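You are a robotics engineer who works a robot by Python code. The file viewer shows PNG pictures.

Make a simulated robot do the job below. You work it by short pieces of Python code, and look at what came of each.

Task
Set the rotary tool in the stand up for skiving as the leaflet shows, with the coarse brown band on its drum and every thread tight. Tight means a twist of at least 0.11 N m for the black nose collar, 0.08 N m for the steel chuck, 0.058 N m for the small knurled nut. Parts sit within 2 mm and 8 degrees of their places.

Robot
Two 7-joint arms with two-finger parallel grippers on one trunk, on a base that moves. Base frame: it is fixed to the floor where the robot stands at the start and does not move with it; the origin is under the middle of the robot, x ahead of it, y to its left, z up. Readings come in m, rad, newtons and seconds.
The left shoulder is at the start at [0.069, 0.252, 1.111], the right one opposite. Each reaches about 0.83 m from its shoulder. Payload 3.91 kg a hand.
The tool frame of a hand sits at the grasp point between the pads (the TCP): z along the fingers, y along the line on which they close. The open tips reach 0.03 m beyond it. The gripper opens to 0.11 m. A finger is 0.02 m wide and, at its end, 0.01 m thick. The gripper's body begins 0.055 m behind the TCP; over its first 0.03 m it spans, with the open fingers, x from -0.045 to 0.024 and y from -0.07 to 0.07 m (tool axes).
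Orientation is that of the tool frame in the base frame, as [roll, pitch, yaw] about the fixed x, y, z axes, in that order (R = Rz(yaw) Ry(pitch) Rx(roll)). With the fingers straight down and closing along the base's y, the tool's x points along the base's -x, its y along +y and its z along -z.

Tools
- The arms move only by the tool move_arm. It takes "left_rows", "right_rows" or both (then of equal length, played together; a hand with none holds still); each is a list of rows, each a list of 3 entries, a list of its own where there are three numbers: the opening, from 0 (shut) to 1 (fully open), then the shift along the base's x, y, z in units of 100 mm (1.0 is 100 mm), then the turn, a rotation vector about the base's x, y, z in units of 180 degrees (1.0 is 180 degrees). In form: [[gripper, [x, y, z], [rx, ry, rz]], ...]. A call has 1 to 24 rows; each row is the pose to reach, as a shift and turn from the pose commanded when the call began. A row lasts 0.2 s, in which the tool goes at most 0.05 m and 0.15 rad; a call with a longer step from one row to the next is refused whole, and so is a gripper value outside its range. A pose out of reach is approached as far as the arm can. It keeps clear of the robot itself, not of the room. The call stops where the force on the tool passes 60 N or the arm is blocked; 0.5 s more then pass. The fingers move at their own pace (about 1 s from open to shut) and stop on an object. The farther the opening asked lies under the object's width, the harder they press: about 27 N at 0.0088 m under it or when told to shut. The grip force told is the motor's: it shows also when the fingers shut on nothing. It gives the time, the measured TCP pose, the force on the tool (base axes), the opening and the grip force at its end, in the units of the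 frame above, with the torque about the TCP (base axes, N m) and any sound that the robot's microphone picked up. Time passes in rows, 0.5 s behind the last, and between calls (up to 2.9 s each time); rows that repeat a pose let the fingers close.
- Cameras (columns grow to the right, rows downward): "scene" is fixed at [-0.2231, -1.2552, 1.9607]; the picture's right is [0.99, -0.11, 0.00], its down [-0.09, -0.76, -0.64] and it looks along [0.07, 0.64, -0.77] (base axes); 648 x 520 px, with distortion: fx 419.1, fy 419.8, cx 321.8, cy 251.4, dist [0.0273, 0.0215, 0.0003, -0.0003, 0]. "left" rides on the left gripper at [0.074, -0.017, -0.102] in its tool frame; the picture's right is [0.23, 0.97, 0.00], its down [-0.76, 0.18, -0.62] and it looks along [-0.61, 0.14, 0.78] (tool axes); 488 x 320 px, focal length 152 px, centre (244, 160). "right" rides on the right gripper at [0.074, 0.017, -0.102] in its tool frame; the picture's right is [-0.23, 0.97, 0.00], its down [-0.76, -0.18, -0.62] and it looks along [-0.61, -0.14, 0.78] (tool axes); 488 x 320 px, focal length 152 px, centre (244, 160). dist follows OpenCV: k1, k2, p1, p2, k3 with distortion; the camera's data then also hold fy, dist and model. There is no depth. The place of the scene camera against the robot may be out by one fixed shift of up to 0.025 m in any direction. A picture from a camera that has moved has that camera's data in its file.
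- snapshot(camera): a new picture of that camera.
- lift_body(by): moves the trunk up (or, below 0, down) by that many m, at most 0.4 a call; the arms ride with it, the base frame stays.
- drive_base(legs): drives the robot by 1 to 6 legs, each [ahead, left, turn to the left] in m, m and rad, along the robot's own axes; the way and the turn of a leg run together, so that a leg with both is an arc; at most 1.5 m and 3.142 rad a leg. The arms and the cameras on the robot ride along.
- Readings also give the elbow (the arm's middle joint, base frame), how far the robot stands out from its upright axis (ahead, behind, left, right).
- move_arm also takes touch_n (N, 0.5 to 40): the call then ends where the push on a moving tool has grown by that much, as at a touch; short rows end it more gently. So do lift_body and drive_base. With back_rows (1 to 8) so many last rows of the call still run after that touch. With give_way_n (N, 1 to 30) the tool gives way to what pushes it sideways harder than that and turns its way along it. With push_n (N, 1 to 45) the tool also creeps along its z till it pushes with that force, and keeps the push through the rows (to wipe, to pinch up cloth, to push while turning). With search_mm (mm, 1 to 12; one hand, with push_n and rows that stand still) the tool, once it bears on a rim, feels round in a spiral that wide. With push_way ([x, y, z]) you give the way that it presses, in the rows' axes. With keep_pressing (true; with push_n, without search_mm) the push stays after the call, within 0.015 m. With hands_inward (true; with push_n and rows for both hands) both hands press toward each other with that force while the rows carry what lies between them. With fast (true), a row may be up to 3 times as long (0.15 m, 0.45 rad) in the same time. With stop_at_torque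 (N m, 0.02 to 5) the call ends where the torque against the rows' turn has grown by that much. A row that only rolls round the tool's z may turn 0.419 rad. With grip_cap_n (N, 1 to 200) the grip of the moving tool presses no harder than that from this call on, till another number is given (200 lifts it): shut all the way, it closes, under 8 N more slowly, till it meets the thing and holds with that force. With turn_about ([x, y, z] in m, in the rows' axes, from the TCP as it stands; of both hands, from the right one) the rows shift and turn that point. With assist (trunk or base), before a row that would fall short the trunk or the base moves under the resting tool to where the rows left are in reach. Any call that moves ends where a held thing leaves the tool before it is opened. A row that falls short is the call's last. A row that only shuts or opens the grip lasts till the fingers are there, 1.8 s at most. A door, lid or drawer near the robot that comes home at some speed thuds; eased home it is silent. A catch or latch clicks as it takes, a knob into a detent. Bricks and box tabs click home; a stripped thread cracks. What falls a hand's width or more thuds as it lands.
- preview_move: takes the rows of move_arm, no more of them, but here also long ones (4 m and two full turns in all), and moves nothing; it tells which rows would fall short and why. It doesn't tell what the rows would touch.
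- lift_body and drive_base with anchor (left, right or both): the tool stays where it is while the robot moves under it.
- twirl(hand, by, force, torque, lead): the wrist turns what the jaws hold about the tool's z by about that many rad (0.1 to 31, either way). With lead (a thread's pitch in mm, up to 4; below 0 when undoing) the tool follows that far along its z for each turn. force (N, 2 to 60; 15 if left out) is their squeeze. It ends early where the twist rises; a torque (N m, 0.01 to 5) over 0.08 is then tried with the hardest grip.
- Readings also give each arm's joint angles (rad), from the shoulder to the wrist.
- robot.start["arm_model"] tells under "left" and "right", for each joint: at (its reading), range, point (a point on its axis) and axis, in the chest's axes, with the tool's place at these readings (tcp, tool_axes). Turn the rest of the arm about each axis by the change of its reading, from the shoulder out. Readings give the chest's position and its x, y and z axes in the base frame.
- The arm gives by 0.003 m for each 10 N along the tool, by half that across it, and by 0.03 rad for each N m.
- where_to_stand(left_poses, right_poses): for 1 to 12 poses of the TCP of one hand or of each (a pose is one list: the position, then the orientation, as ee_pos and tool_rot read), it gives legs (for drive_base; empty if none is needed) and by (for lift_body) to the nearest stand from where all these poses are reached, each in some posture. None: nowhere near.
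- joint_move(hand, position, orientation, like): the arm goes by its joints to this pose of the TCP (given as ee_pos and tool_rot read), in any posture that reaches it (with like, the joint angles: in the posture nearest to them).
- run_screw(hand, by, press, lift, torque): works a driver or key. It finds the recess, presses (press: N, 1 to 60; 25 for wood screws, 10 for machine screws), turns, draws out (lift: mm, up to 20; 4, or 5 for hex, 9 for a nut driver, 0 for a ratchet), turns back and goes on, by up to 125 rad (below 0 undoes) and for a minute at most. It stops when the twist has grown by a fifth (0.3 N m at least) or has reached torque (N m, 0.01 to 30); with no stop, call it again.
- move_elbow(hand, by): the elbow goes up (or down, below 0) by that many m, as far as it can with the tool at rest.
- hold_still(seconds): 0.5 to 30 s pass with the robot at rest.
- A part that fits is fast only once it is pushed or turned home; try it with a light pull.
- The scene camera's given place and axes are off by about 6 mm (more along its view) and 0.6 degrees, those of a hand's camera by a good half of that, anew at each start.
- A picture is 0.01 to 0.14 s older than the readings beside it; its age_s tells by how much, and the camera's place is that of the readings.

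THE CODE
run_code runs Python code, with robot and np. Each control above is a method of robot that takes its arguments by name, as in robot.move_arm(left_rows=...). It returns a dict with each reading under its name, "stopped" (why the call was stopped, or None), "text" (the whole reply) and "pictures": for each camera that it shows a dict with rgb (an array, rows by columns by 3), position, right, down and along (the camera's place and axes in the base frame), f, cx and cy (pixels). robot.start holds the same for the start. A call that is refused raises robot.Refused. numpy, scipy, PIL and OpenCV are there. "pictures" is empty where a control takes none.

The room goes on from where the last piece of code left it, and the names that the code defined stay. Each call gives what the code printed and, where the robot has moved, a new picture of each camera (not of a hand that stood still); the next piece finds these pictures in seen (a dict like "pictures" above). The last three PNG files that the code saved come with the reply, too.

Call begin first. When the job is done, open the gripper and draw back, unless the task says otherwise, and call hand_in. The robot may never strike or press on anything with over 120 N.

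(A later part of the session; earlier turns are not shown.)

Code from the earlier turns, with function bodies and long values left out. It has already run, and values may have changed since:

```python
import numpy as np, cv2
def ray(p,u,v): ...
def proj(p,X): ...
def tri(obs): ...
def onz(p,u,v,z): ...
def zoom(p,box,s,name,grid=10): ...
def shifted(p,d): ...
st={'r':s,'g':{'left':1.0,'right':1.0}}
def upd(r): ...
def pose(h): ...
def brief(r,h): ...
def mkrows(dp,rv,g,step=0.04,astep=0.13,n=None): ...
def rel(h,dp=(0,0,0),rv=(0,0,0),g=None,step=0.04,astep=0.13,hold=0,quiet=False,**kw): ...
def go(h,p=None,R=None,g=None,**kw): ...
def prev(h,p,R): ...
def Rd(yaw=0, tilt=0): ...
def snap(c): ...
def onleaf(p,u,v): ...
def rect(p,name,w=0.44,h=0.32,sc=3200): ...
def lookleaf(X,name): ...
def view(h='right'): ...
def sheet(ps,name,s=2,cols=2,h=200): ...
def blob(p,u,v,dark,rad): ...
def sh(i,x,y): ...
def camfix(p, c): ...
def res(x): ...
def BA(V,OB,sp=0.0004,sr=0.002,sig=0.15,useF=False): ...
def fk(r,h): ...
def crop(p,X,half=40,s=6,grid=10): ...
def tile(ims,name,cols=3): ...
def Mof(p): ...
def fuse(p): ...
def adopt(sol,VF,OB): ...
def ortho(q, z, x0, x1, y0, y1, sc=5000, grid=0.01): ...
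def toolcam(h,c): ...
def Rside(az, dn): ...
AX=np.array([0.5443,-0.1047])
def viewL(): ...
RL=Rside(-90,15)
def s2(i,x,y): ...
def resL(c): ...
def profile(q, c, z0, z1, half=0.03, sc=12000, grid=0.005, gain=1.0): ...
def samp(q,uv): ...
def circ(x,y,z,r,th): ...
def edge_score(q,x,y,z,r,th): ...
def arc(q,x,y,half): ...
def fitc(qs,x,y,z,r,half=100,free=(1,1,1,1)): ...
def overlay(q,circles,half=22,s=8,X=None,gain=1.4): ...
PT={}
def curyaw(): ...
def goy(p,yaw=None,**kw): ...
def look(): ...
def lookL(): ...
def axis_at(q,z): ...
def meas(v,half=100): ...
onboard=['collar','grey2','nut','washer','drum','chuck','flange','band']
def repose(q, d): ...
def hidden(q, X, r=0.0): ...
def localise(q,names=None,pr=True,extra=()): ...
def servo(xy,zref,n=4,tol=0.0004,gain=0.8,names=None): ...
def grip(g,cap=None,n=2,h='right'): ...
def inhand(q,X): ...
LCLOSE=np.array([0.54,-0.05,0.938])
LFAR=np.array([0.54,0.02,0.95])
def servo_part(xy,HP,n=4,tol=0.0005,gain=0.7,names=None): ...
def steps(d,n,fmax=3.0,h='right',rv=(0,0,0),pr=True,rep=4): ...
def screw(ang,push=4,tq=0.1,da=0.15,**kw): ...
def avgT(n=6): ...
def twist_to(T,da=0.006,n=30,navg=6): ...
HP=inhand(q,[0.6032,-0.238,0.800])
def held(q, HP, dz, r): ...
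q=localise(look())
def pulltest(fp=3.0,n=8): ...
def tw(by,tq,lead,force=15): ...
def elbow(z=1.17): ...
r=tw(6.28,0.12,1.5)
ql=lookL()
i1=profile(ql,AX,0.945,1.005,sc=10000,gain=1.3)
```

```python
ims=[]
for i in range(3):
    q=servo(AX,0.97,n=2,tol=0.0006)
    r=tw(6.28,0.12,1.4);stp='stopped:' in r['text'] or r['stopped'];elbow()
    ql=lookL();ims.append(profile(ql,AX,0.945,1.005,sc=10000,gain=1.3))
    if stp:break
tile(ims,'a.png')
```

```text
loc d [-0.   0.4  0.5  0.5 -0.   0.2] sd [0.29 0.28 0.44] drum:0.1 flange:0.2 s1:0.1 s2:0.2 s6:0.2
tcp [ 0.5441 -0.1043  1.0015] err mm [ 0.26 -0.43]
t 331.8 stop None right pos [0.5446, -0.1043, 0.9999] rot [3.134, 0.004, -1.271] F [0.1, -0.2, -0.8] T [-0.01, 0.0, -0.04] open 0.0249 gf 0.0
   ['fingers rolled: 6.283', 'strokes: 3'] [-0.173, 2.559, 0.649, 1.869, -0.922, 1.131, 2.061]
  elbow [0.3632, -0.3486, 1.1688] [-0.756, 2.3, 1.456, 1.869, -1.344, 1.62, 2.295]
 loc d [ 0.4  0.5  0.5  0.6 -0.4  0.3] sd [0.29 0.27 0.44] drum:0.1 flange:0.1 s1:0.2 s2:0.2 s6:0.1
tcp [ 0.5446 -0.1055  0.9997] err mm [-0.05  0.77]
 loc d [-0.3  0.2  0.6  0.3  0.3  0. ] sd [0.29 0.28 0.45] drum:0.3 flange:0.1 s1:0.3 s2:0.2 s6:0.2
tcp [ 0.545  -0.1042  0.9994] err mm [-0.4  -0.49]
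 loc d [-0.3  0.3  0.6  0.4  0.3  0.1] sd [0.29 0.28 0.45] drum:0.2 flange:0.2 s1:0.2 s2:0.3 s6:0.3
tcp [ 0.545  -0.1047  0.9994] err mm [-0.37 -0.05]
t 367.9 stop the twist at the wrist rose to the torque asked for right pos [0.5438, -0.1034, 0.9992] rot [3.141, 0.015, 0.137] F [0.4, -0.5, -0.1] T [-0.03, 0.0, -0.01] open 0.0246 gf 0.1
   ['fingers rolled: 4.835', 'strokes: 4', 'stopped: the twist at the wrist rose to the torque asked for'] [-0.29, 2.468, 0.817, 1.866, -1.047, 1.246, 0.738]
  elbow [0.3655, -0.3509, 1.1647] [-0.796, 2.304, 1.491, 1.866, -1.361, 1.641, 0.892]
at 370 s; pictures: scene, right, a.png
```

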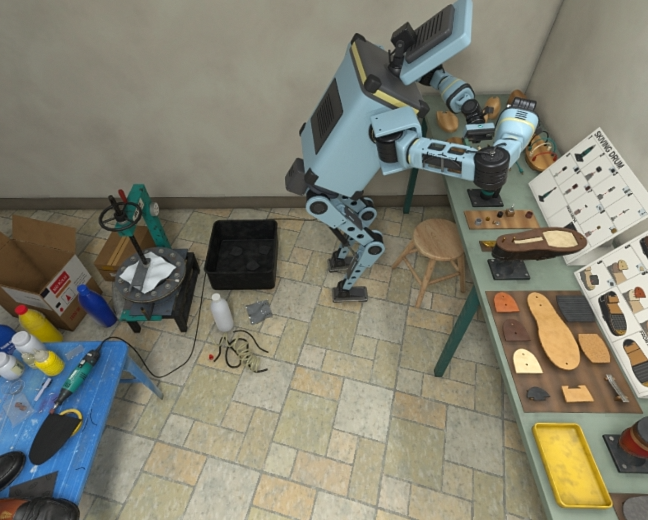

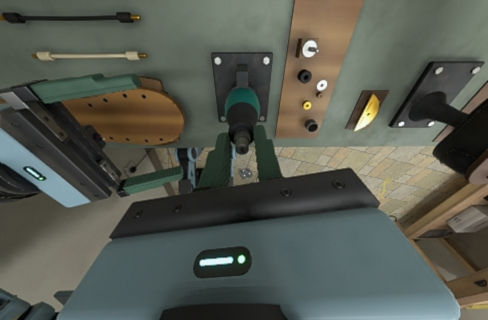

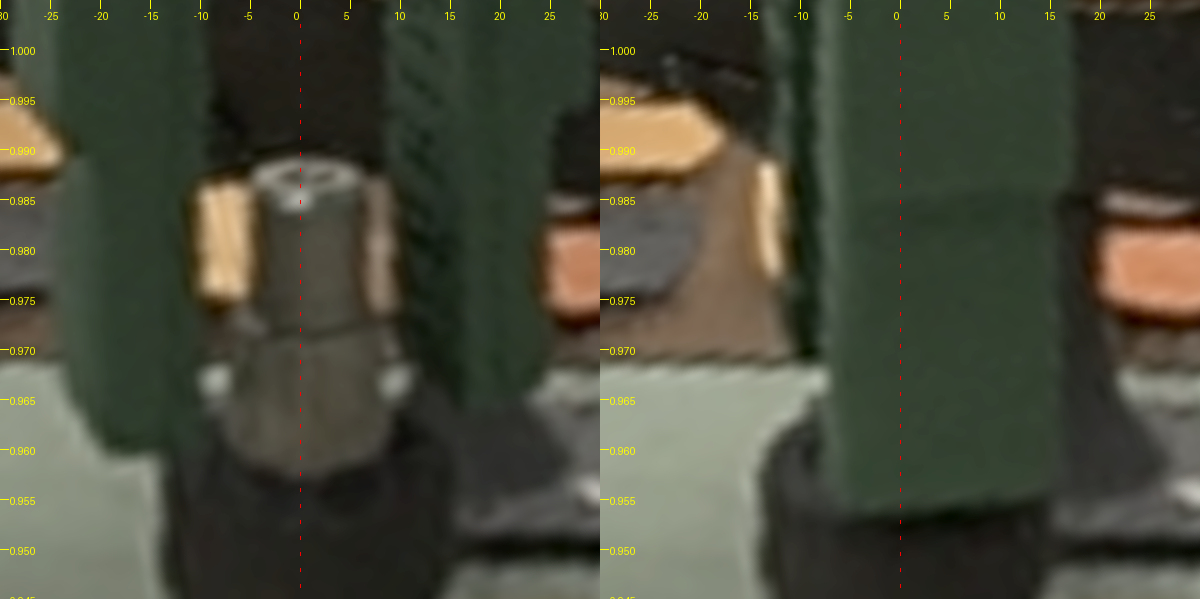

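```python
goy([*AX,1.0],curyaw(),hold=2)
q=servo(AX,0.97,n=3,tol=0.0005)
grip(0.0,25,3);print(avgT())
twist_to(0.105,da=0.002,n=14,navg=8)
```

```text
t 370.2 stop None right pos [0.5447, -0.1049, 1.0005] rot [-3.138, -0.001, 0.138] F [-0.6, -1.2, -0.6] T [-0.02, -0.04, -0.01] open 0.0246 gf 0.1
 loc d [-0.1 -0.2 -0.4  0.5  0.2 -1.6] sd [0.28 0.25 0.38] grey2:0.3 nut:0.2 washer:0.2 drum:0.3 flange:0.2 s2:0.0 s6:0.1 s4:0.2 bhole:0.0
tcp [ 0.545  -0.1059  0.9997] err mm [-0.71  1.14]
 loc d [-0.1  0.2 -0.1  0.5  0.4 -0.4] sd [0.28 0.25 0.37] grey2:0.3 nut:0.2 washer:0.2 drum:0.3 flange:0.2 s2:0.1 s6:0.1 s4:0.2 bhole:0.1
tcp [ 0.5442 -0.1047  0.9984] err mm [ 0.08 -0.04]
t 371.9 stop None right pos [0.5447, -0.1035, 0.999] rot [-3.138, -0.001, 0.138] F [0.4, -0.6, 0.4] T [0.0, 0.01, 0.03] open 0.0145 gf 27.4
(array([-0.0233, -0.0067,  0.0717]), array([ 0.0683, -0.125 ,  0.0433]), np.float64(0.1386666666666667))
0.002 yaw 0.1390 Tz 0.074 [-0.0125  0.0187] [-0.8837  0.6838 -3.1187] 
0.004 yaw 0.1390 Tz 0.071 [-0.0112  0.0163] [-0.3175  0.2588 -0.035 ] 
0.006 yaw 0.1335 Tz 0.101 [-0.0112  0.0075] [-0.4662  0.165  -0.28  ] 
0.008 yaw 0.1330 Tz 0.081 [-0.0225  0.0175] [-0.48    0.2888 -0.1613] 
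0.010 yaw 0.1330 Tz 0.089 [-0.0188  0.0075] [-0.9863  0.5375 -2.91  ] 
0.012 yaw 0.1270 Tz 0.102 [0.0163 0.0163] [-1.005   0.4438 -3.1387] 
0.014 yaw 0.1270 Tz 0.094 [0.03 0.05] [-0.9363  0.5475 -3.0325] 
0.016 yaw 0.1290 Tz 0.084 [0.0462 0.0638] [-3.4062  0.2863  0.1363] 
0.018 yaw 0.1290 Tz 0.080 [0.0312 0.0675] [-3.3675  0.3175 -0.08  ] 
0.020 yaw 0.1232 Tz 0.129 [0.025 0.1  ] [-3.2737  0.205  -0.0625]
at 421 s; pictures: scene, right
```

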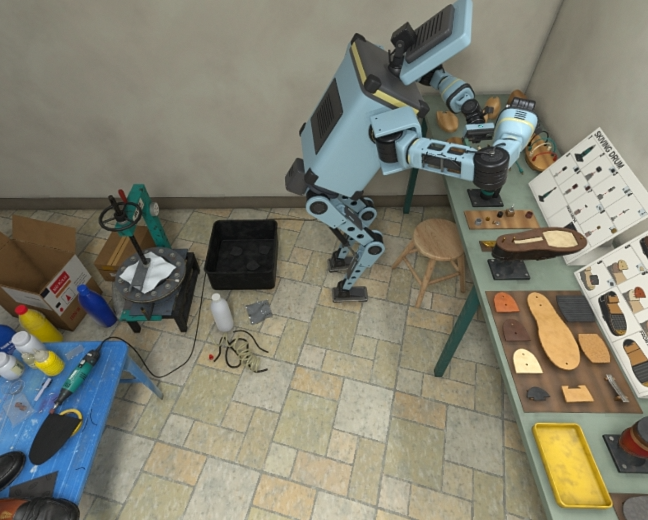

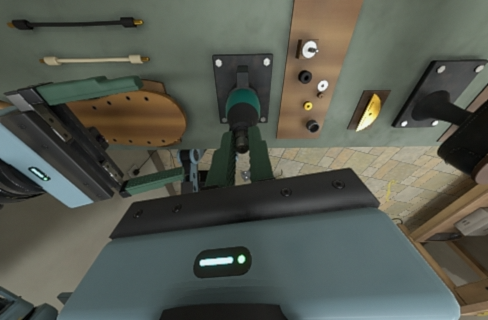

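```python
print(avgT(12))
grip(0.03/0.11,None,3)
rel('right',(0,0,0.05),step=0.012)
goy([0.58,-0.22,1.05],-200,quiet=True)
go('left',LCLOSE,RL,quiet=True,step=0.02,hold=1)
ql=lookL();profile(ql,AX,0.935,1.005,sc=11000,gain=1.5).save('a.png')
```

```text
(array([0.0158, 0.0842, 0.1092]), array([-3.23  ,  0.2917, -0.1425]), np.float64(0.123))
t 428.5 stop None right pos [0.5457, -0.1042, 0.9988] rot [-3.138, -0.002, 0.113] F [0.3, -0.7, -0.5] T [0.0, 0.02, -0.01] open 0.0297 gf 0.1
t 429.9 stop None right pos [0.5447, -0.1037, 1.0497] rot [-3.14, -0.004, 0.113] F [0.0, 1.0, 0.4] T [-0.01, -0.03, 0.02] open 0.0297 gf 0.0
at 432 s; pictures: scene, right, left, a.png
```

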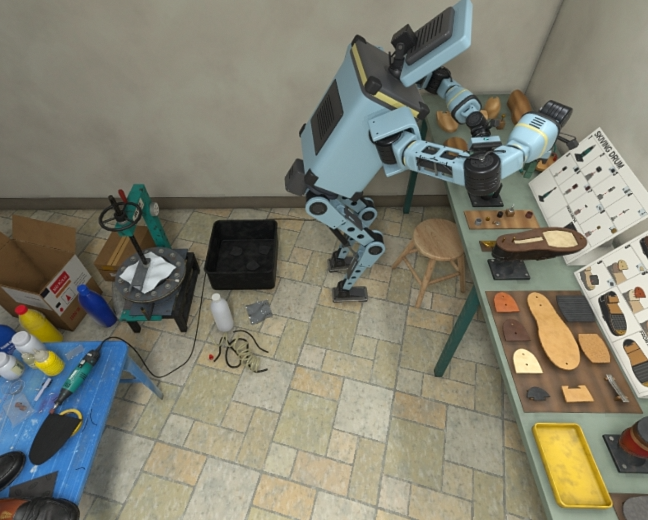

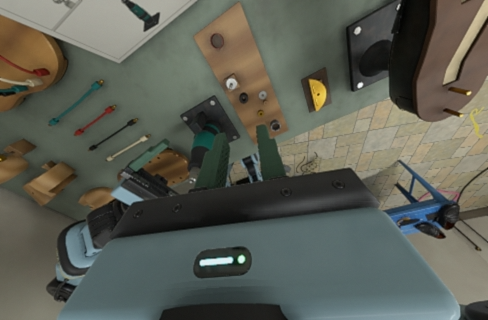

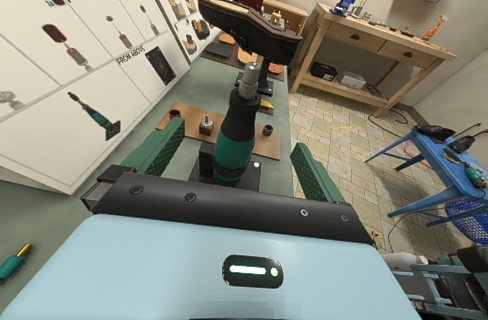

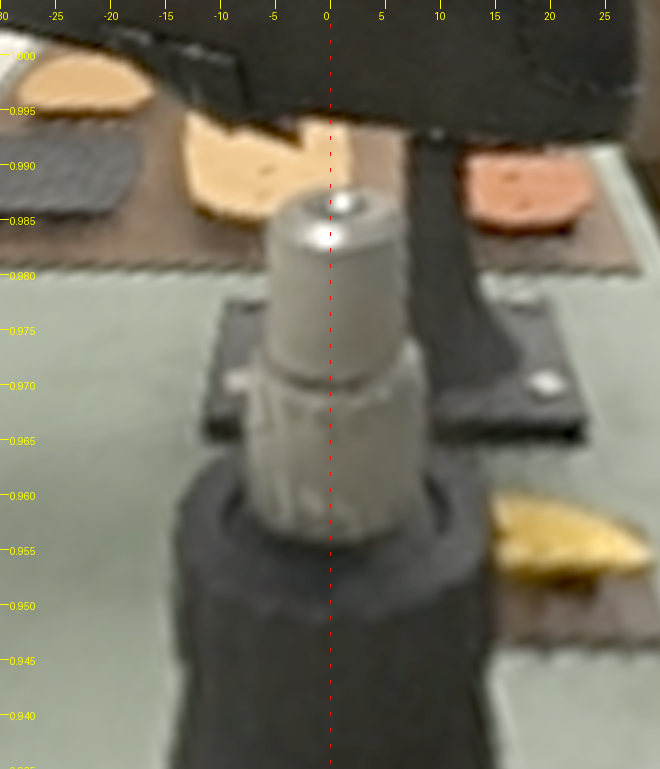

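```python
goy([0.6005,-0.225,0.97],-265,g=0.018/0.11,quiet=True)
r=goy([0.6005,-0.208,0.905],-265,hold=2,step=0.02);print(r['right_joint angles'],r['right_elbow'])
q=localise(look(),[k for k in onboard if k!='flange']);w=fitc([q],*PT['flange'],free=(1,1,0,0));print(w,PT['flange'])
MX=np.array([0.6005,-0.2080])
i1=overlay(q,[w,np.r_[MX,0.8555,0.002]],half=35,s=8)
q=servo(MX,0.84,n=2,tol=0.0007)
r=rel('right',(0,0,0.8645-q['tcp'][2]),step=0.005,hold=2,touch_n=3)
q=servo(MX,0.835,n=5)
tile([i1,overlay(q,[PT['flange'],np.r_[MX,0.8555,0.002],np.r_[MX,0.843,0.0028]],half=35,s=8)],'a.png')
```

```text
t 435.9 stop None right pos [0.6001, -0.2072, 0.9045] rot [3.141, -0.001, -1.475] F [0.9, 0.5, 0.6] T [0.0, -0.01, -0.03] open 0.0176 gf 0.1
[-0.808, 2.203, 1.234, 1.651, -1.442, 1.419, 2.154] [0.342, -0.3745, 1.1394]
 loc d [-0.3  0.4 -0.6  0.7 -0.1 -0.5] sd [0.19 0.18 0.28] grey2:0.3 nut:0.1 washer:0.1 drum:0.2 band:0.1 s1:0.1
[ 0.6007 -0.208   0.8257  0.01  ] [ 0.6004 -0.2079  0.8257  0.01  ]
 loc d [-0.3  0.4 -0.6  0.7 -0.1 -0.6] sd [0.19 0.18 0.28] grey2:0.3 nut:0.2 washer:0.1 drum:0.2 band:0.1 s1:0.1
tcp [ 0.599  -0.2081  0.9042] err mm [1.56 0.15]
 loc d [-0.1  0.6 -0.1  0.7 -0.4  0.2] sd [0.19 0.18 0.29] grey2:0.4 nut:0.4 washer:0.0 drum:0.2 band:0.1 s1:0.1
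tcp [ 0.6001 -0.2086  0.9047] err mm [0.41 0.51]
t 439.0 stop None right pos [0.6005, -0.2069, 0.8648] rot [3.141, -0.001, -1.475] F [0.6, -0.6, 0.5] T [0.0, 0.01, -0.01] open 0.0176 gf 0.1
 loc d [-0.2 -0.2 -0.6  0.7 -0.3 -0.1] sd [0.14 0.14 0.22] grey2:0.6 nut:0.1 washer:0.1 drum:0.2 band:0.1 s1:0.3
tcp [ 0.6001 -0.2084  0.864 ] err mm [0.4  0.45]
 loc d [-0.2 -0.4 -0.7  0.6 -0.5  0.2] sd [0.14 0.14 0.22] grey2:0.6 nut:0.1 washer:0.0 drum:0.2 band:0.1 s1:0.2
tcp [ 0.6001 -0.2084  0.8641] err mm [0.37 0.4 ]
 loc d [-0.2  0.7 -0.3  0.7 -0.5 -0.1] sd [0.14 0.14 0.22] grey2:0.8 nut:0.3 washer:0.0 drum:0.2 band:0.0 s1:0.2
tcp [ 0.6013 -0.2076  0.8643] err mm [-0.8  -0.43]
 loc d [-0.2  0.9 -0.3  0.9 -0.6  0. ] sd [0.14 0.14 0.22] grey2:0.6 nut:0.1 washer:0.1 drum:0.2 band:0.0 s1:0.2
tcp [ 0.6013 -0.2075  0.8641] err mm [-0.78 -0.49]
 loc d [ 0.2  0.2 -0.8  0.8 -0.7  0.5] sd [0.14 0.14 0.22] grey2:0.7 nut:0.1 washer:0.1 drum:0.3 band:0.0 s1:0.2
tcp [ 0.6002 -0.2086  0.8641] err mm [0.34 0.59]
 loc d [ 0.2  0.2 -0.7  0.7 -0.7  0.3] sd [0.14 0.14 0.22] grey2:0.7 nut:0.2 washer:0.1 drum:0.2 band:0.1 s1:0.2
tcp [ 0.6002 -0.2085  0.8642] err mm [0.33 0.45]
at 443 s; pictures: scene, right, a.png
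```

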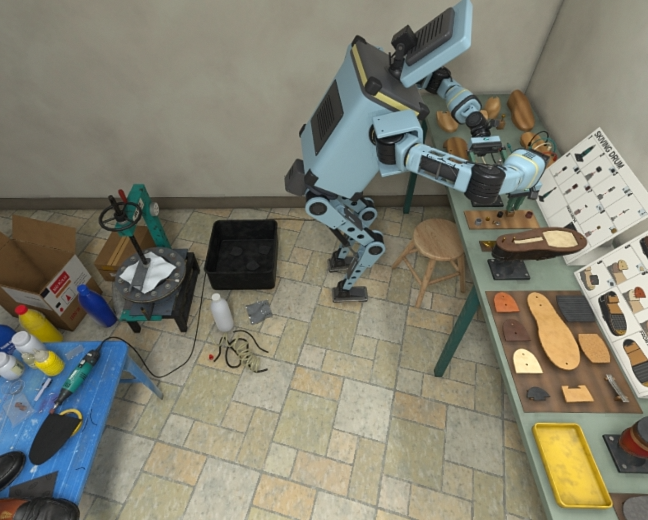

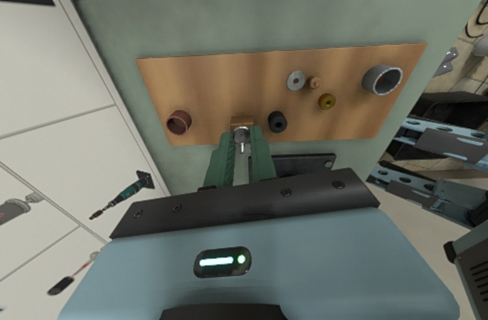

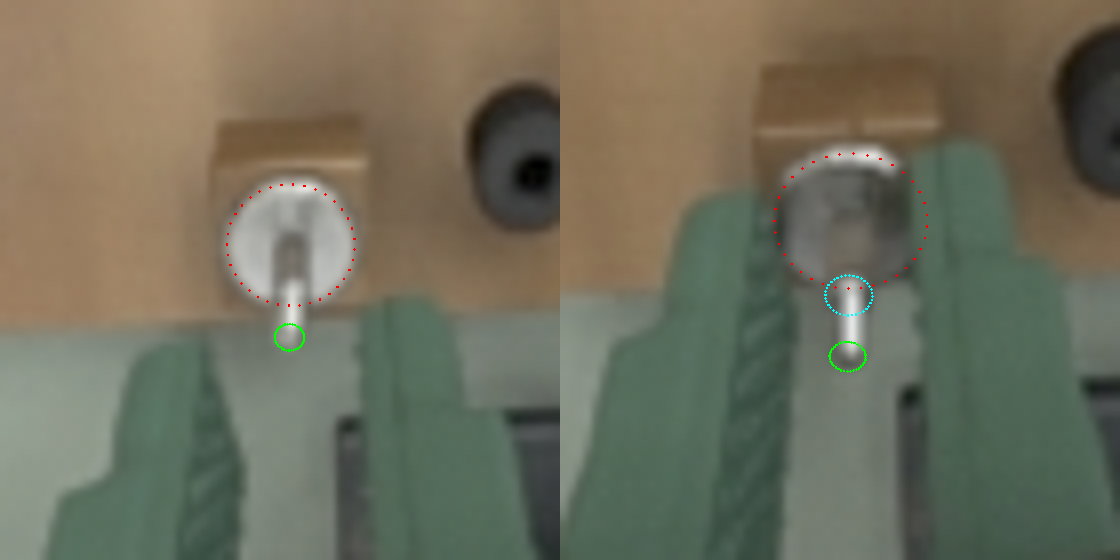

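```python
r=grip(0.0,25,3);onboard.remove('flange')
q=localise(look());HP=inhand(q,[*MX,0.8257]);print('flange in hand',HP);HP[1]=0
o=steps((0,0,0.003),4,5)
r=rel('right',(0,0,0.04),step=0.004,hold=1,touch_n=5);st['holding']=True
q=look();tile([overlay(q,[held(q,HP,0,0.01),held(q,HP,0.0298,0.002)],half=35,s=8)],'a.png')
```

```text
t 443.5 stop None right pos [0.5998, -0.2081, 0.8655] rot [3.141, 0.001, -1.475] F [-0.1, 0.9, 0.0] T [0.01, 0.03, 0.01] open 0.0046 gf 27.3
 loc d [ 0.2  0.2 -0.7  0.7 -0.8  0.3] sd [0.14 0.14 0.22] grey2:0.7 nut:0.1 washer:0.0 drum:0.2 band:0.0 s1:0.2
flange in hand [-0.0003 -0.0004  0.0383]
0 [0.5996, -0.2065, 0.8663] [ 0.17 -1.22 -0.21] [0.0, -0.02, 0.04] 0.0046  
1 [0.6004, -0.2071, 0.8708] [ 0.24 -0.9  -0.37] [-0.01, -0.01, -0.03] 0.0046  
2 [0.6012, -0.2076, 0.8731] [-0.45 -0.11 -0.17] [0.02, 0.0, 0.01] 0.0046  
3 [0.6004, -0.2072, 0.8766] [ 0.04 -0.12 -0.26] [0.02, -0.03, 0.02] 0.0046  
t 449.5 stop None right pos [0.5993, -0.2068, 0.9176] rot [3.141, 0.001, -1.475] F [-0.6, -0.4, 0.3] T [0.01, -0.01, 0.01] open 0.0046 gf 26.6
at 450 s; pictures: scene, right, a.png
```

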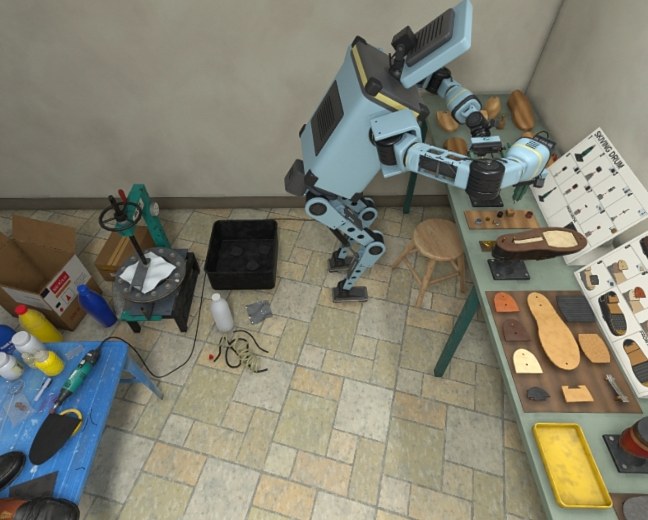

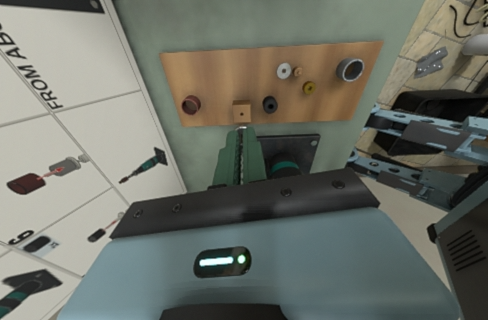

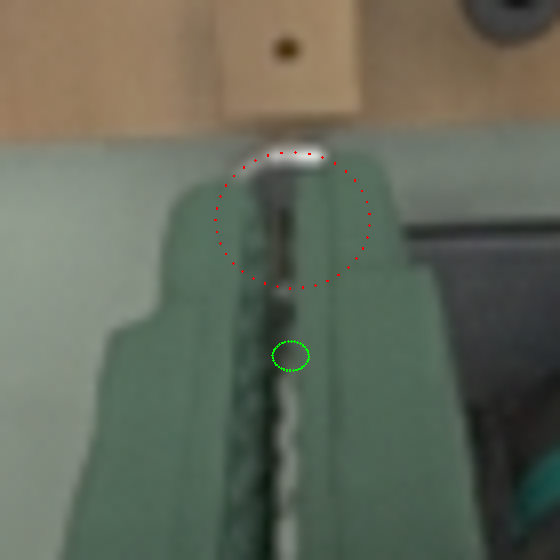

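```python
goy([0.59,-0.21,1.09],quiet=True)
LC2=LCLOSE+[0,0,0.02]
go('left',LC2,RL,quiet=True,step=0.02,hold=1)
goy([*AX,1.085],step=0.025,hold=1,quiet=True)
r=goy([*AX,1.06],step=0.008,hold=2);elbow(1.19);print(st['r']['right_joint angles'])
HB=HP+[0,0,0.02]
q=servo_part(AX,HB,n=2)
ql=lookL();profile(ql,AX,0.97,1.04,sc=12000,gain=1.5).save('a.png')
```

```text
t 454.4 stop None right pos [0.5446, -0.1034, 1.0628] rot [-3.136, -0.006, -1.486] F [0.0, -0.8, 0.2] T [0.01, 0.0, 0.02] open 0.0046 gf 26.7
  elbow [0.3602, -0.3438, 1.185] [-0.677, 2.328, 1.557, 1.805, -1.267, 1.759, 2.503]
[-0.677, 2.328, 1.557, 1.805, -1.267, 1.759, 2.503]
 loc d [-0.4 -0.   0.2  0.   0.8 -0.9] sd [0.35 0.34 0.44] drum:0.2 band:0.2 s1:0.2 s2:0.2 s5:0.1 s6:0.2
tcp [ 0.5442 -0.1045  1.0625] tilt [ 0.003 -0.005] err mm [-0.1  -0.26]
at 455 s; pictures: scene, right, left, a.png
```

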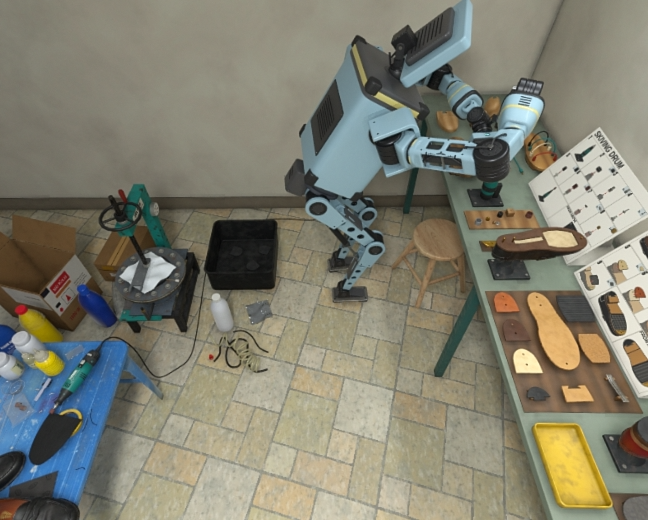

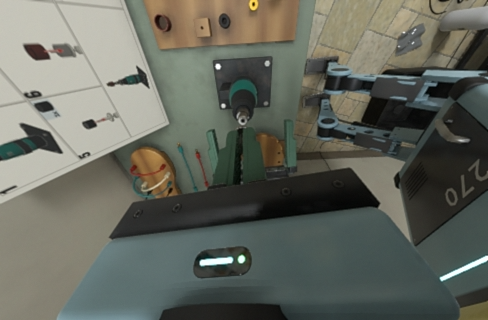

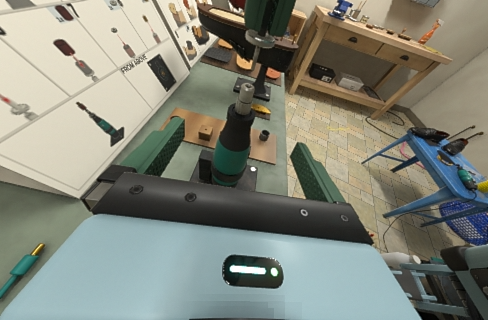

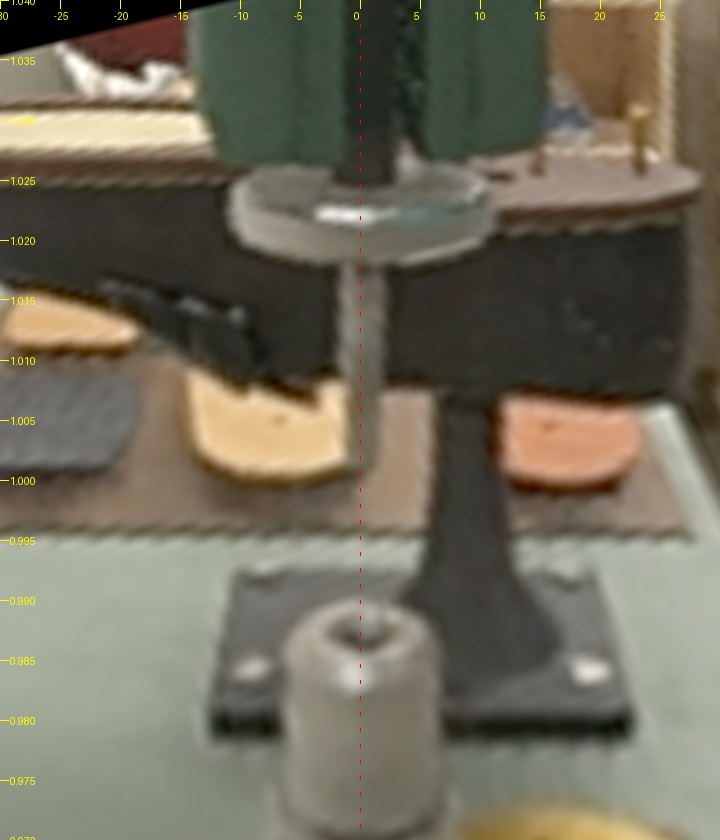

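```python
HB=HP.copy();HB[2]=0.0615
r=goy([*AX,1.054],-175,hold=2)
q=servo_part(AX,HB,n=3)
ql=lookL();profile(ql,AX,0.97,1.04,sc=12000,gain=1.5).save('a.png')
```

```text
t 458.4 stop None right pos [0.5427, -0.1058, 1.0546] rot [3.139, -0.001, 0.094] F [-0.5, 0.0, 0.2] T [0.0, 0.03, 0.02] open 0.0046 gf 27.0
 loc d [-0.3  0.2 -0.5  1.4  0.6 -1. ] sd [0.34 0.32 0.41] grey2:0.2 nut:0.3 washer:0.2 drum:0.2 s1:0.0 s2:0.1 s6:0.0 s4:0.3 bhole:0.1
tcp [ 0.5434 -0.1068  1.0531] tilt [-0.001 -0.001] err mm [1.24 2.2 ]
 loc d [-0.3  0.1 -0.2  1.   0.5 -0. ] sd [0.34 0.31 0.41] grey2:0.4 nut:0.2 washer:0.2 drum:0.2 s1:0.1 s2:0.1 s6:0.1 s4:0.2 bhole:0.1
tcp [ 0.5443 -0.1054  1.053 ] tilt [-0.002 -0.001] err mm [0.41 0.81]
 loc d [ 0.  -0.2  0.4 -0.3  0.   0.7] sd [0.34 0.31 0.41] grey2:0.2 nut:0.2 washer:0.3 drum:0.2 s1:0.1 s2:0.1 s6:0.2 s4:0.1 bhole:0.0
tcp [ 0.545  -0.1053  1.0523] tilt [-0.    -0.002] err mm [-0.39  0.73]
 loc d [-0.9 -0.3 -0.2  0.6  1.4 -0.1] sd [0.33 0.31 0.39] grey2:0.4 nut:0.2 washer:0.2 drum:0.2 s1:0.1 s2:0.0 s5:0.0 s6:0.1 s4:0.2 bhole:0.2
tcp [ 0.5445 -0.1041  1.0527] tilt [-0.002 -0.001] err mm [ 0.21 -0.44]
at 461 s; pictures: scene, right, a.png
```

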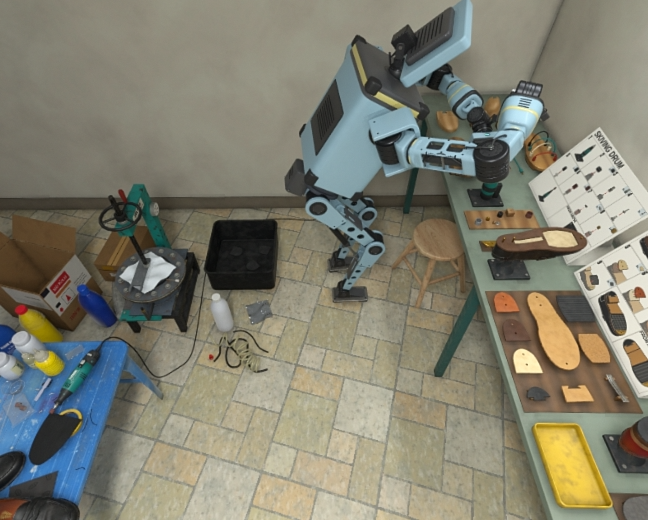

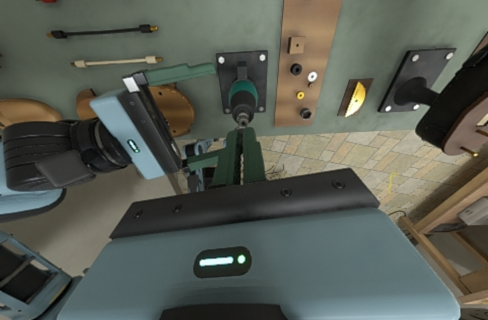

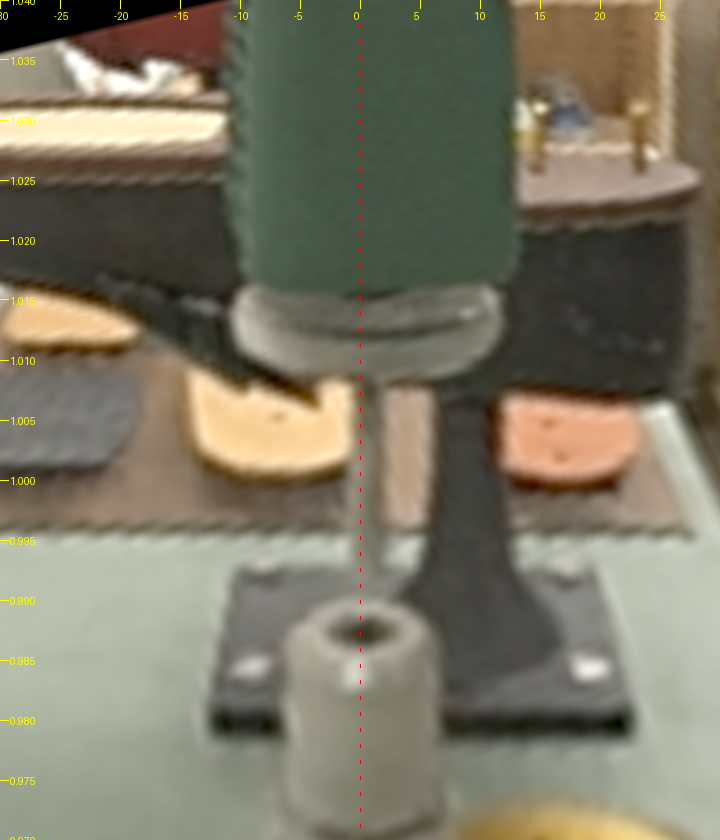

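```python
o=steps((0,0,-0.001),24,3.0)
q=localise(look());print(q['tcp'],q['tcp']+q['R'].apply(HB))
ql=lookL();profile(ql,AX,0.965,1.035,sc=12000,gain=1.5).save('a.png')
```

```text
0 [0.5449, -0.102, 1.0532] [ 0.16  0.07 -0.31] [-0.01, -0.03, 0.01] 0.0046  
1 [0.5449, -0.1021, 1.0532] [ 0.29 -0.11 -0.06] [-0.01, 0.02, -0.01] 0.0046  
2 [0.5451, -0.1033, 1.0504] [ 0.11 -0.04  0.2 ] [0.02, -0.01, 0.0] 0.0046  
3 [0.5443, -0.1021, 1.0493] [ 0.12 -0.13  0.52] [0.01, 0.01, 0.01] 0.0046  
4 [0.5449, -0.1028, 1.0476] [-0.06  0.11 -0.36] [-0.01, -0.01, 0.04] 0.0046  
5 [0.5449, -0.1028, 1.0476] [ 0.29 -0.19 -0.11] [0.0, 0.02, 0.01] 0.0046  
6 [0.5441, -0.103, 1.0472] [-0.05 -0.22 -0.33] [0.02, 0.03, 0.0] 0.0046  
7 [0.5441, -0.1032, 1.0468] [ 0.58 -0.71  1.38] [-0.02, -0.05, -0.01] 0.0046  
8 [0.5443, -0.1037, 1.0437] [ 1.46 -0.55 -0.05] [-0.03, -0.05, 0.01] 0.0046  
9 [0.5445, -0.1028, 1.0424] [ 1.53 -1.46  0.52] [-0.04, -0.12, 0.0] 0.0046  
10 [0.5452, -0.1039, 1.0423] [ 0.59 -0.44  0.41] [-0.09, -0.02, 0.01] 0.0046  
11 [0.5439, -0.1039, 1.0406] [ 0.55 -1.74  0.66] [-0.13, -0.04, 0.0] 0.0046  
12 [0.545, -0.103, 1.0402] [ 1.9  -0.86  0.65] [-0.03, -0.04, 0.03] 0.0046  
13 [0.5459, -0.1031, 1.0399] [ 0.68 -1.82  0.77] [-0.12, -0.01, 0.02] 0.0046  
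14 [0.5445, -0.1031, 1.0376] [ 2.27 -1.73  0.94] [-0.05, -0.11, -0.03] 0.0046  
 loc d [-0.6 -0.   0.   0.6  0.9 -0.4] sd [0.32 0.3  0.39] grey2:0.4 nut:0.2 washer:0.2 drum:0.2 s1:0.1 s2:0.1 s6:0.1 s4:0.1 bhole:0.0
[ 0.5442 -0.1044  1.0379] [ 0.544  -0.1046  0.9764]
at 474 s; pictures: scene, right, a.png
```

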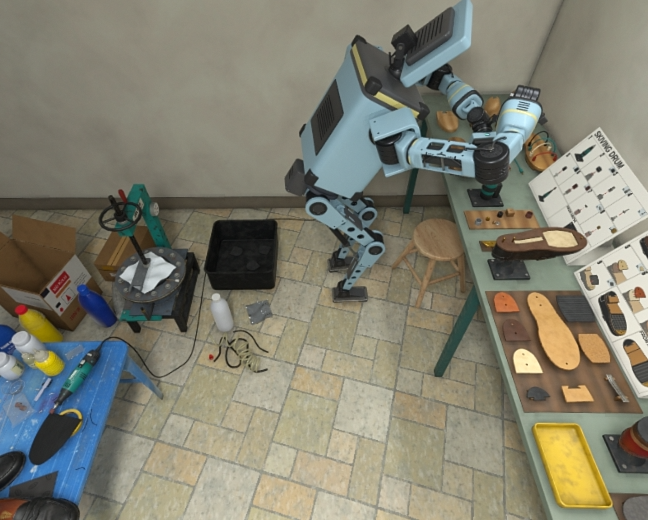

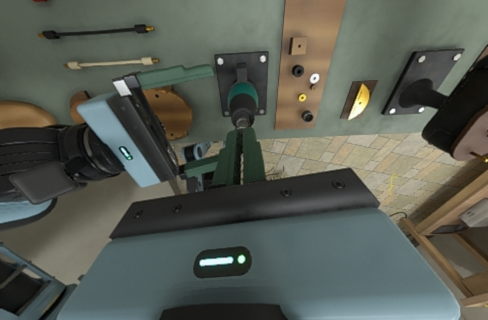

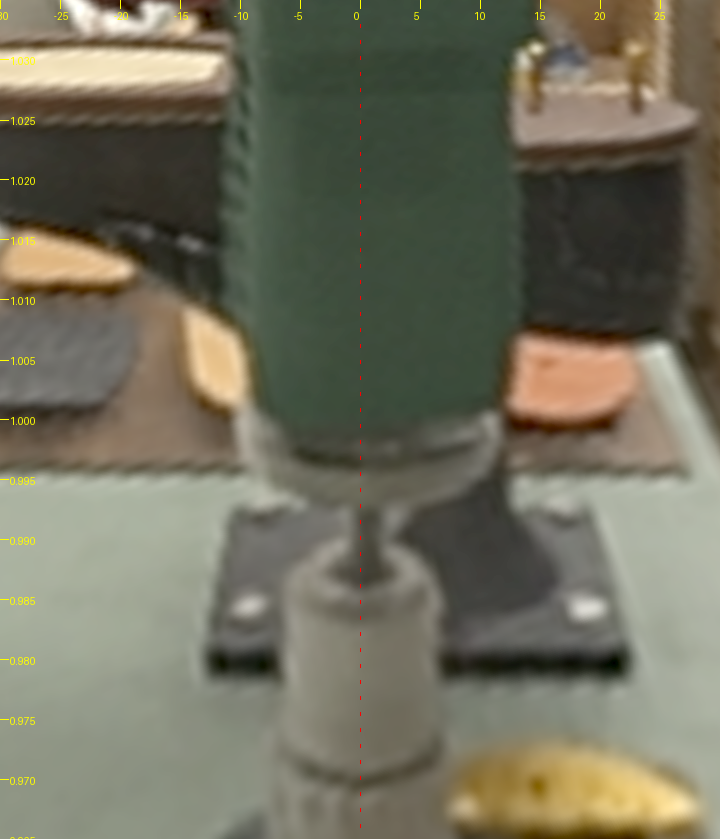

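```python
def press(n,fz,dz=-0.0007,k=0.0001,flat=8):
    f=np.array(st['r'].get('right_mean force',st['r']['right_wrist_force']))
    for i in range(n):
        lat=np.clip(np.where(abs(f[:2])>0.7,f[:2],0)*k,-0.0004,0.0004)
        o=steps((*lat,dz),1,99);f=o[-1][1]
        if f[2]>fz or np.hypot(*f[:2])>flat or st['r']['stopped']:break
    return f
f=press(22,9)
q=localise(look());print(q['tcp'],q['tcp']+q['R'].apply(HB))
ql=lookL();profile(ql,AX,0.965,1.035,sc=12000,gain=1.5).save('a.png')
```

```text
0 [0.5447, -0.1032, 1.0374] [ 0.9  -0.44  0.1 ] [-0.03, -0.04, -0.01] 0.0046  
0 [0.5452, -0.1031, 1.0369] [ 1.14 -0.5  -1.25] [-0.02, -0.02, 0.0] 0.0046  ['heard: snap']
0 [0.5453, -0.1031, 1.0369] [ 0.66 -0.27 -0.38] [0.0, 0.01, 0.0] 0.0046  
0 [0.5453, -0.103, 1.0369] [-0.05 -2.29  2.69] [-0.04, 0.0, 0.01] 0.0046  
0 [0.5452, -0.1031, 1.0369] [ 0.02 -1.44  4.42] [-0.01, 0.0, -0.03] 0.0046  
0 [0.5452, -0.1031, 1.0369] [-0.07 -1.02  3.94] [-0.03, 0.04, -0.06] 0.0046  
0 [0.5452, -0.103, 1.0369] [-0.01 -3.06  6.84] [-0.06, 0.08, 0.02] 0.0046  
0 [0.5452, -0.1031, 1.0369] [ 0.33 -1.27  7.85] [-0.05, 0.07, -0.01] 0.0046  
0 [0.5452, -0.1031, 1.0369] [ 0.56 -1.79  8.46] [-0.03, 0.05, 0.06] 0.0046  
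0 [0.5451, -0.1031, 1.0368] [ 0.36 -1.57  9.82] [-0.04, 0.06, -0.02] 0.0046  
 loc d [-0.4 -0.2 -0.4  1.   0.8 -0.1] sd [0.32 0.3  0.4 ] grey2:0.2 nut:0.2 washer:0.2 drum:0.2 s1:0.0 s2:0.1 s6:0.1 s4:0.3 bhole:0.2
[ 0.5445 -0.1047  1.0363] [ 0.5444 -0.1048  0.9748]
at 483 s; pictures: scene, a.png
```

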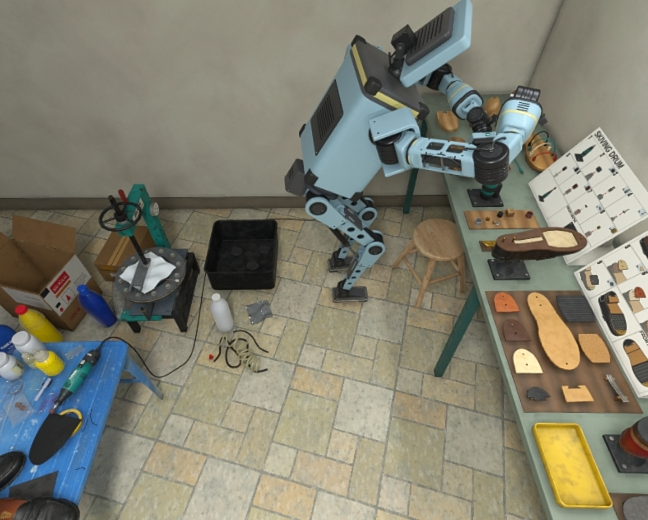

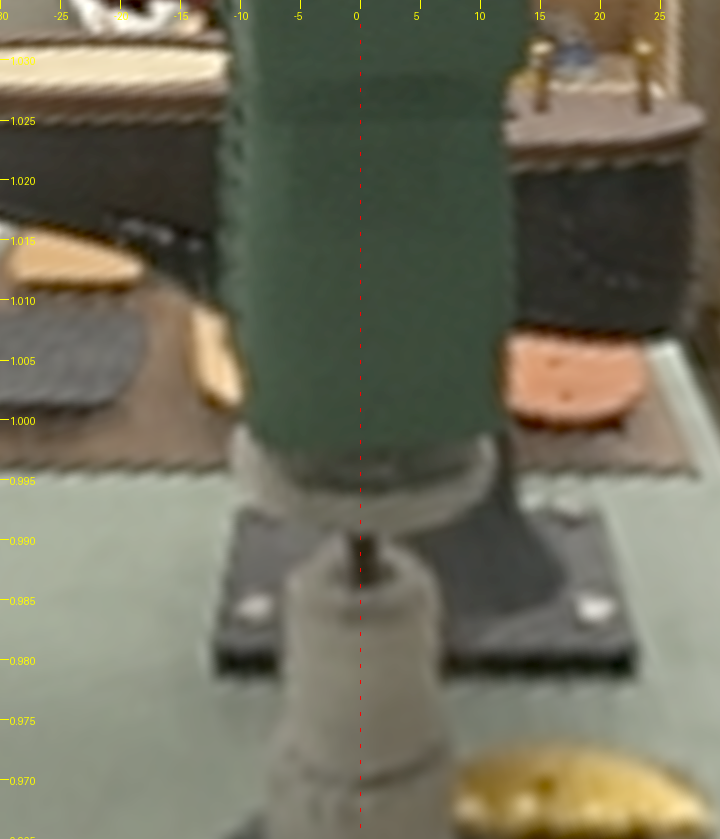

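```python
o=steps((0,0,0.001),2,99)
ok=pulltest(2.5,8)
q=localise(look());print(q['tcp'])
```

```text
0 [0.5451, -0.1033, 1.0368] [0.31 0.92 8.2 ] [0.01, 0.01, 0.01] 0.0046  
1 [0.5451, -0.1033, 1.0368] [0.2  0.48 5.37] [0.02, 0.01, 0.01] 0.0046  
0 [0.5452, -0.1033, 1.0368] [0.52 1.39 3.54] [0.04, -0.03, -0.03] 0.0046  
0 [0.5452, -0.1033, 1.0368] [0.54 1.43 3.61] [0.08, -0.04, -0.03] 0.0046  
0 [0.5452, -0.1031, 1.0368] [0.55 0.12 2.22] [-0.01, -0.02, 0.01] 0.0046  
0 [0.5452, -0.1032, 1.0368] [0.56 0.11 2.19] [0.05, -0.02, 0.03] 0.0046  
0 [0.5453, -0.1032, 1.0369] [ 0.21 -0.11  0.58] [0.01, 0.0, -0.02] 0.0046  
0 [0.5453, -0.1032, 1.0369] [-0.34  0.37 -2.22] [0.01, 0.03, 0.03] 0.0046  
0 [0.5453, -0.1032, 1.0369] [-0.4   0.11 -2.91] [0.01, 0.0, 0.01] 0.0046  
0 [0.5453, -0.1032, 1.0369] [-0.41  0.22 -2.91] [0.02, -0.01, 0.04] 0.0046  
0 [0.5453, -0.1032, 1.0369] [-0.74  0.14 -0.34] [-0.02, -0.01, 0.02] 0.0046  
held
 loc d [-0.6 -0.5 -0.3  0.6  0.8  0.1] sd [0.32 0.3  0.4 ] grey2:0.3 nut:0.2 washer:0.2 drum:0.3 s1:0.1 s2:0.1 s6:0.1 s4:0.2 bhole:0.1
[ 0.5447 -0.1046  1.0361]
at 493 s; pictures: scene
```

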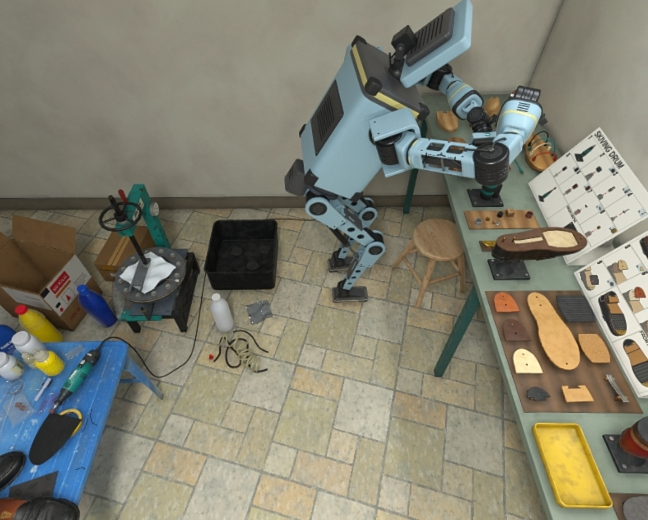

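```python
grip(0.025/0.11,None,3);st['holding']=False
rel('right',(0,0,0.06),step=0.012,quiet=True)
goy([0.562,-0.23,1.09],-265,quiet=True)
ql=lookL();i0=profile(ql,AX,0.97,1.04,sc=8000,gain=1.5)
goy([0.562,-0.2114,0.95],-265,quiet=True)
r=goy([0.562,-0.2114,0.875],-265,hold=2,step=0.02);print(r['right_joint angles'],r['right_elbow'])
q=localise(look(),[k for k in onboard if k!='drum']);w=fitc([q],*PT['drum'],free=(1,1,0,0));print(w,PT['drum'])
tile([i0,overlay(q,[w],half=35,s=8)],'a.png')
```

```text
t 493.9 stop None right pos [0.5453, -0.1032, 1.0368] rot [3.14, 0.0, 0.089] F [0.2, 0.1, 0.7] T [0.0, -0.04, -0.02] open 0.0247 gf 0.0
t 500.8 stop None right pos [0.5613, -0.2121, 0.8753] rot [3.141, 0.003, -1.489] F [0.4, -0.2, -0.6] T [0.02, 0.03, 0.01] open 0.0247 gf 0.1
[-0.805, 2.117, 1.134, 1.801, -1.491, 1.323, 2.227] [0.3226, -0.3917, 1.1365]
 loc d [ 0.  -0.3 -0.8  0.3  0.1  0.9] sd [0.16 0.15 0.23] grey2:0.3 nut:0.2 washer:0.1 band:0.1 s1:0.2
[ 0.5621 -0.2116  0.8183  0.0093] [ 0.5619 -0.2114  0.8183  0.0093]
at 501 s; pictures: scene, right, a.png
```

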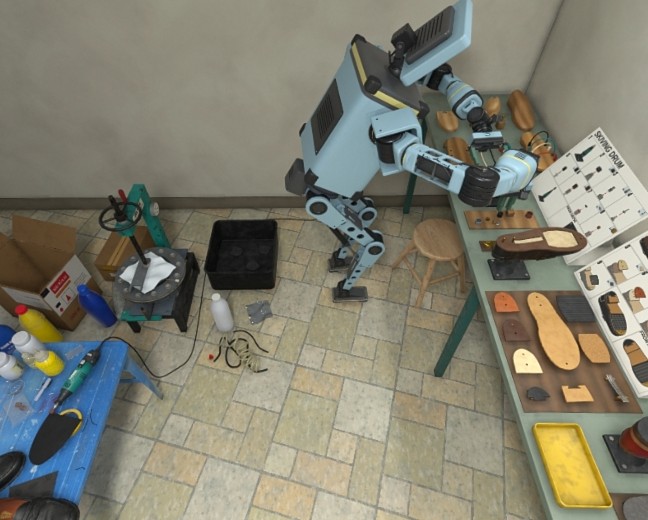

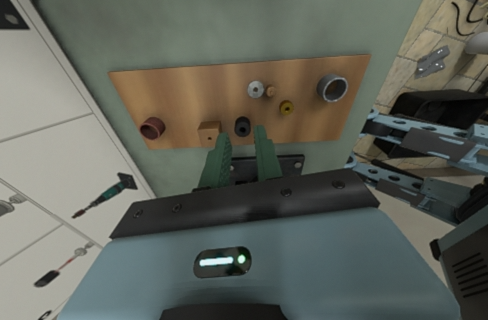

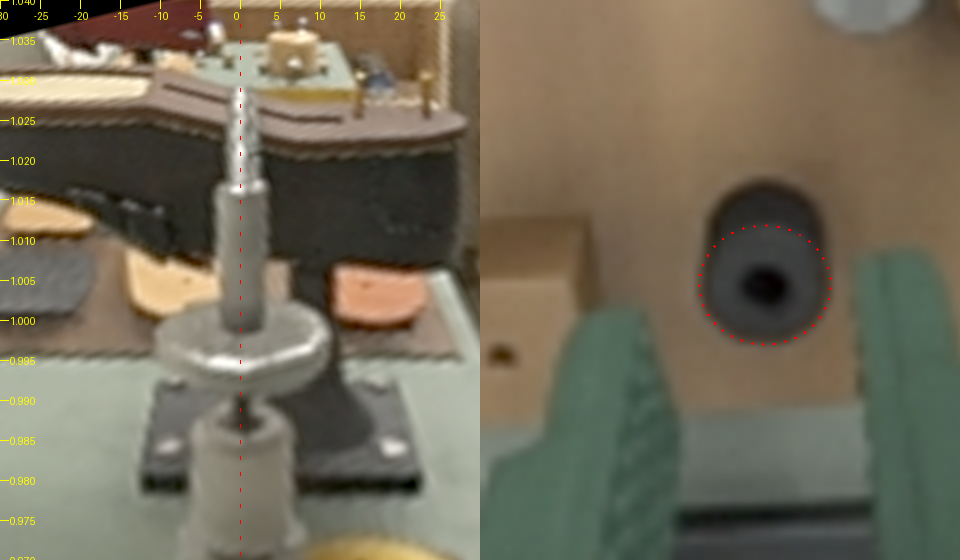

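```python
DX=np.array([0.5620,-0.2115])
q=servo(DX,0.81,n=2,tol=0.0007)
r=rel('right',(0,0,0.862-q['tcp'][2]),step=0.005,hold=2,touch_n=3)
q=servo(DX,0.81,n=2,tol=0.0007)
r=rel('right',(0,0,0.8425-q['tcp'][2]),step=0.003,hold=2,touch_n=2.5)
q=servo(DX,0.81,n=4,tol=0.0005)
i1=overlay(q,[PT['drum']],half=35,s=8)
if not r['stopped']:
    r=grip(0.0,15,3);onboard.remove('drum')
    q=localise(look());w=fitc([q],*PT['drum'],half=60,free=(1,1,0,0));HP=inhand(q,[*w[:2],0.800]);print('bottom in hand',HP,inhand(q,[*DX,0.8]));HP[1]=0
    r=rel('right',(0,0,0.05),step=0.01,hold=1);st['holding']=True
    q=look();tile([i1,overlay(q,[held(q,HP,0,0.0093),held(q,HP,0.0183,0.0093)],half=35,s=8)],'a.png')
```

```text
loc d [-0.1 -0.3 -0.8  0.3 -0.1  0.7] sd [0.15 0.14 0.22] grey2:0.4 nut:0.2 washer:0.1 drum:0.2 band:0.1 s1:0.2
tcp [ 0.5617 -0.2139  0.8736] err mm [0.32 2.13]
 loc d [ 0.1  0.5 -0.3  0.7 -0.2  0.5] sd [0.15 0.14 0.22] grey2:0.3 nut:0.2 washer:0.2 drum:0.2 band:0.1 s1:0.3
tcp [ 0.5617 -0.2123  0.8736] err mm [0.32 0.51]
t 502.7 stop None right pos [0.5619, -0.212, 0.8632] rot [3.141, 0.003, -1.489] F [-0.6, 0.3, 0.3] T [0.03, -0.02, 0.01] open 0.0247 gf 0.2
 loc d [-0.5  1.1 -0.6  0.9  0.3 -0.1] sd [0.14 0.13 0.22] grey2:0.5 nut:0.3 washer:0.1 drum:0.2 band:0.2 s1:0.3
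tcp [ 0.5615 -0.2125  0.8625] err mm [0.6  0.73]
 loc d [ 0.9 -0.  -0.8  0.6 -0.2 -0.1] sd [0.14 0.13 0.22] grey2:0.5 nut:0.2 washer:0.1 drum:0.2 band:0.3 s1:0.2
tcp [ 0.5626 -0.2113  0.8626] err mm [-0.61 -0.44]
 loc d [ 0.2 -0.1  0.1  0.5 -0.1 -0. ] sd [0.14 0.14 0.21] grey2:0.5 nut:0.3 washer:0.1 drum:0.2 band:0.2 s1:0.3
tcp [ 0.5616 -0.2112  0.8626] err mm [ 0.42 -0.52]
t 506.1 stop None right pos [0.5616, -0.2101, 0.8432] rot [3.141, 0.003, -1.489] F [0.0, -0.1, -0.7] T [0.01, 0.02, -0.02] open 0.0247 gf 0.0
 loc d [ 0.1 -0.2 -0.3  0.3 -0.4 -0.7] sd [0.11 0.12 0.19] grey2:0.6 nut:0.1 washer:0.2 drum:0.1 band:0.2
tcp [ 0.5615 -0.2119  0.8423] err mm [0.45 0.24]
 loc d [ 0.6 -0.3 -0.5  0.3 -0.6 -0.4] sd [0.12 0.12 0.19] grey2:0.6 nut:0.1 washer:0.3 drum:0.2 band:0.3
tcp [ 0.5627 -0.211   0.8423] err mm [-0.72 -0.62]
 loc d [ 0.5  0.5 -0.2  0.3 -0.8 -0.1] sd [0.13 0.12 0.19] grey2:0.6 nut:0.3 washer:0.6 drum:0.4 band:0.1
tcp [ 0.5625 -0.212   0.8423] err mm [-0.5   0.43]
 loc d [ 0.3  0.  -1.2  0.3 -0.1 -0.8] sd [0.11 0.12 0.2 ] grey2:0.7 nut:0.2 washer:0.1 drum:0.2 band:0.3
tcp [ 0.5616 -0.2119  0.8424] err mm [0.41 0.25]
t 509.4 stop None right pos [0.5608, -0.2113, 0.8443] rot [-3.14, 0.003, -1.489] F [-0.1, 0.3, -0.6] T [0.0, 0.0, 0.01] open 0.0183 gf 13.4
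 loc d [ 0.4 -0.  -1.2  0.3 -0.  -0.6] sd [0.13 0.12 0.21] grey2:0.6 nut:0.1 washer:0.2 band:0.2
bottom in hand [-0.0001 -0.0001  0.0424] [-0.0002 -0.0004  0.0424]
t 510.8 stop None right pos [0.5598, -0.2103, 0.8934] rot [3.141, 0.003, -1.489] F [0.0, 0.0, -1.0] T [0.01, 0.03, 0.0] open 0.0183 gf 12.6
at 511 s; pictures: scene, right, a.png
```

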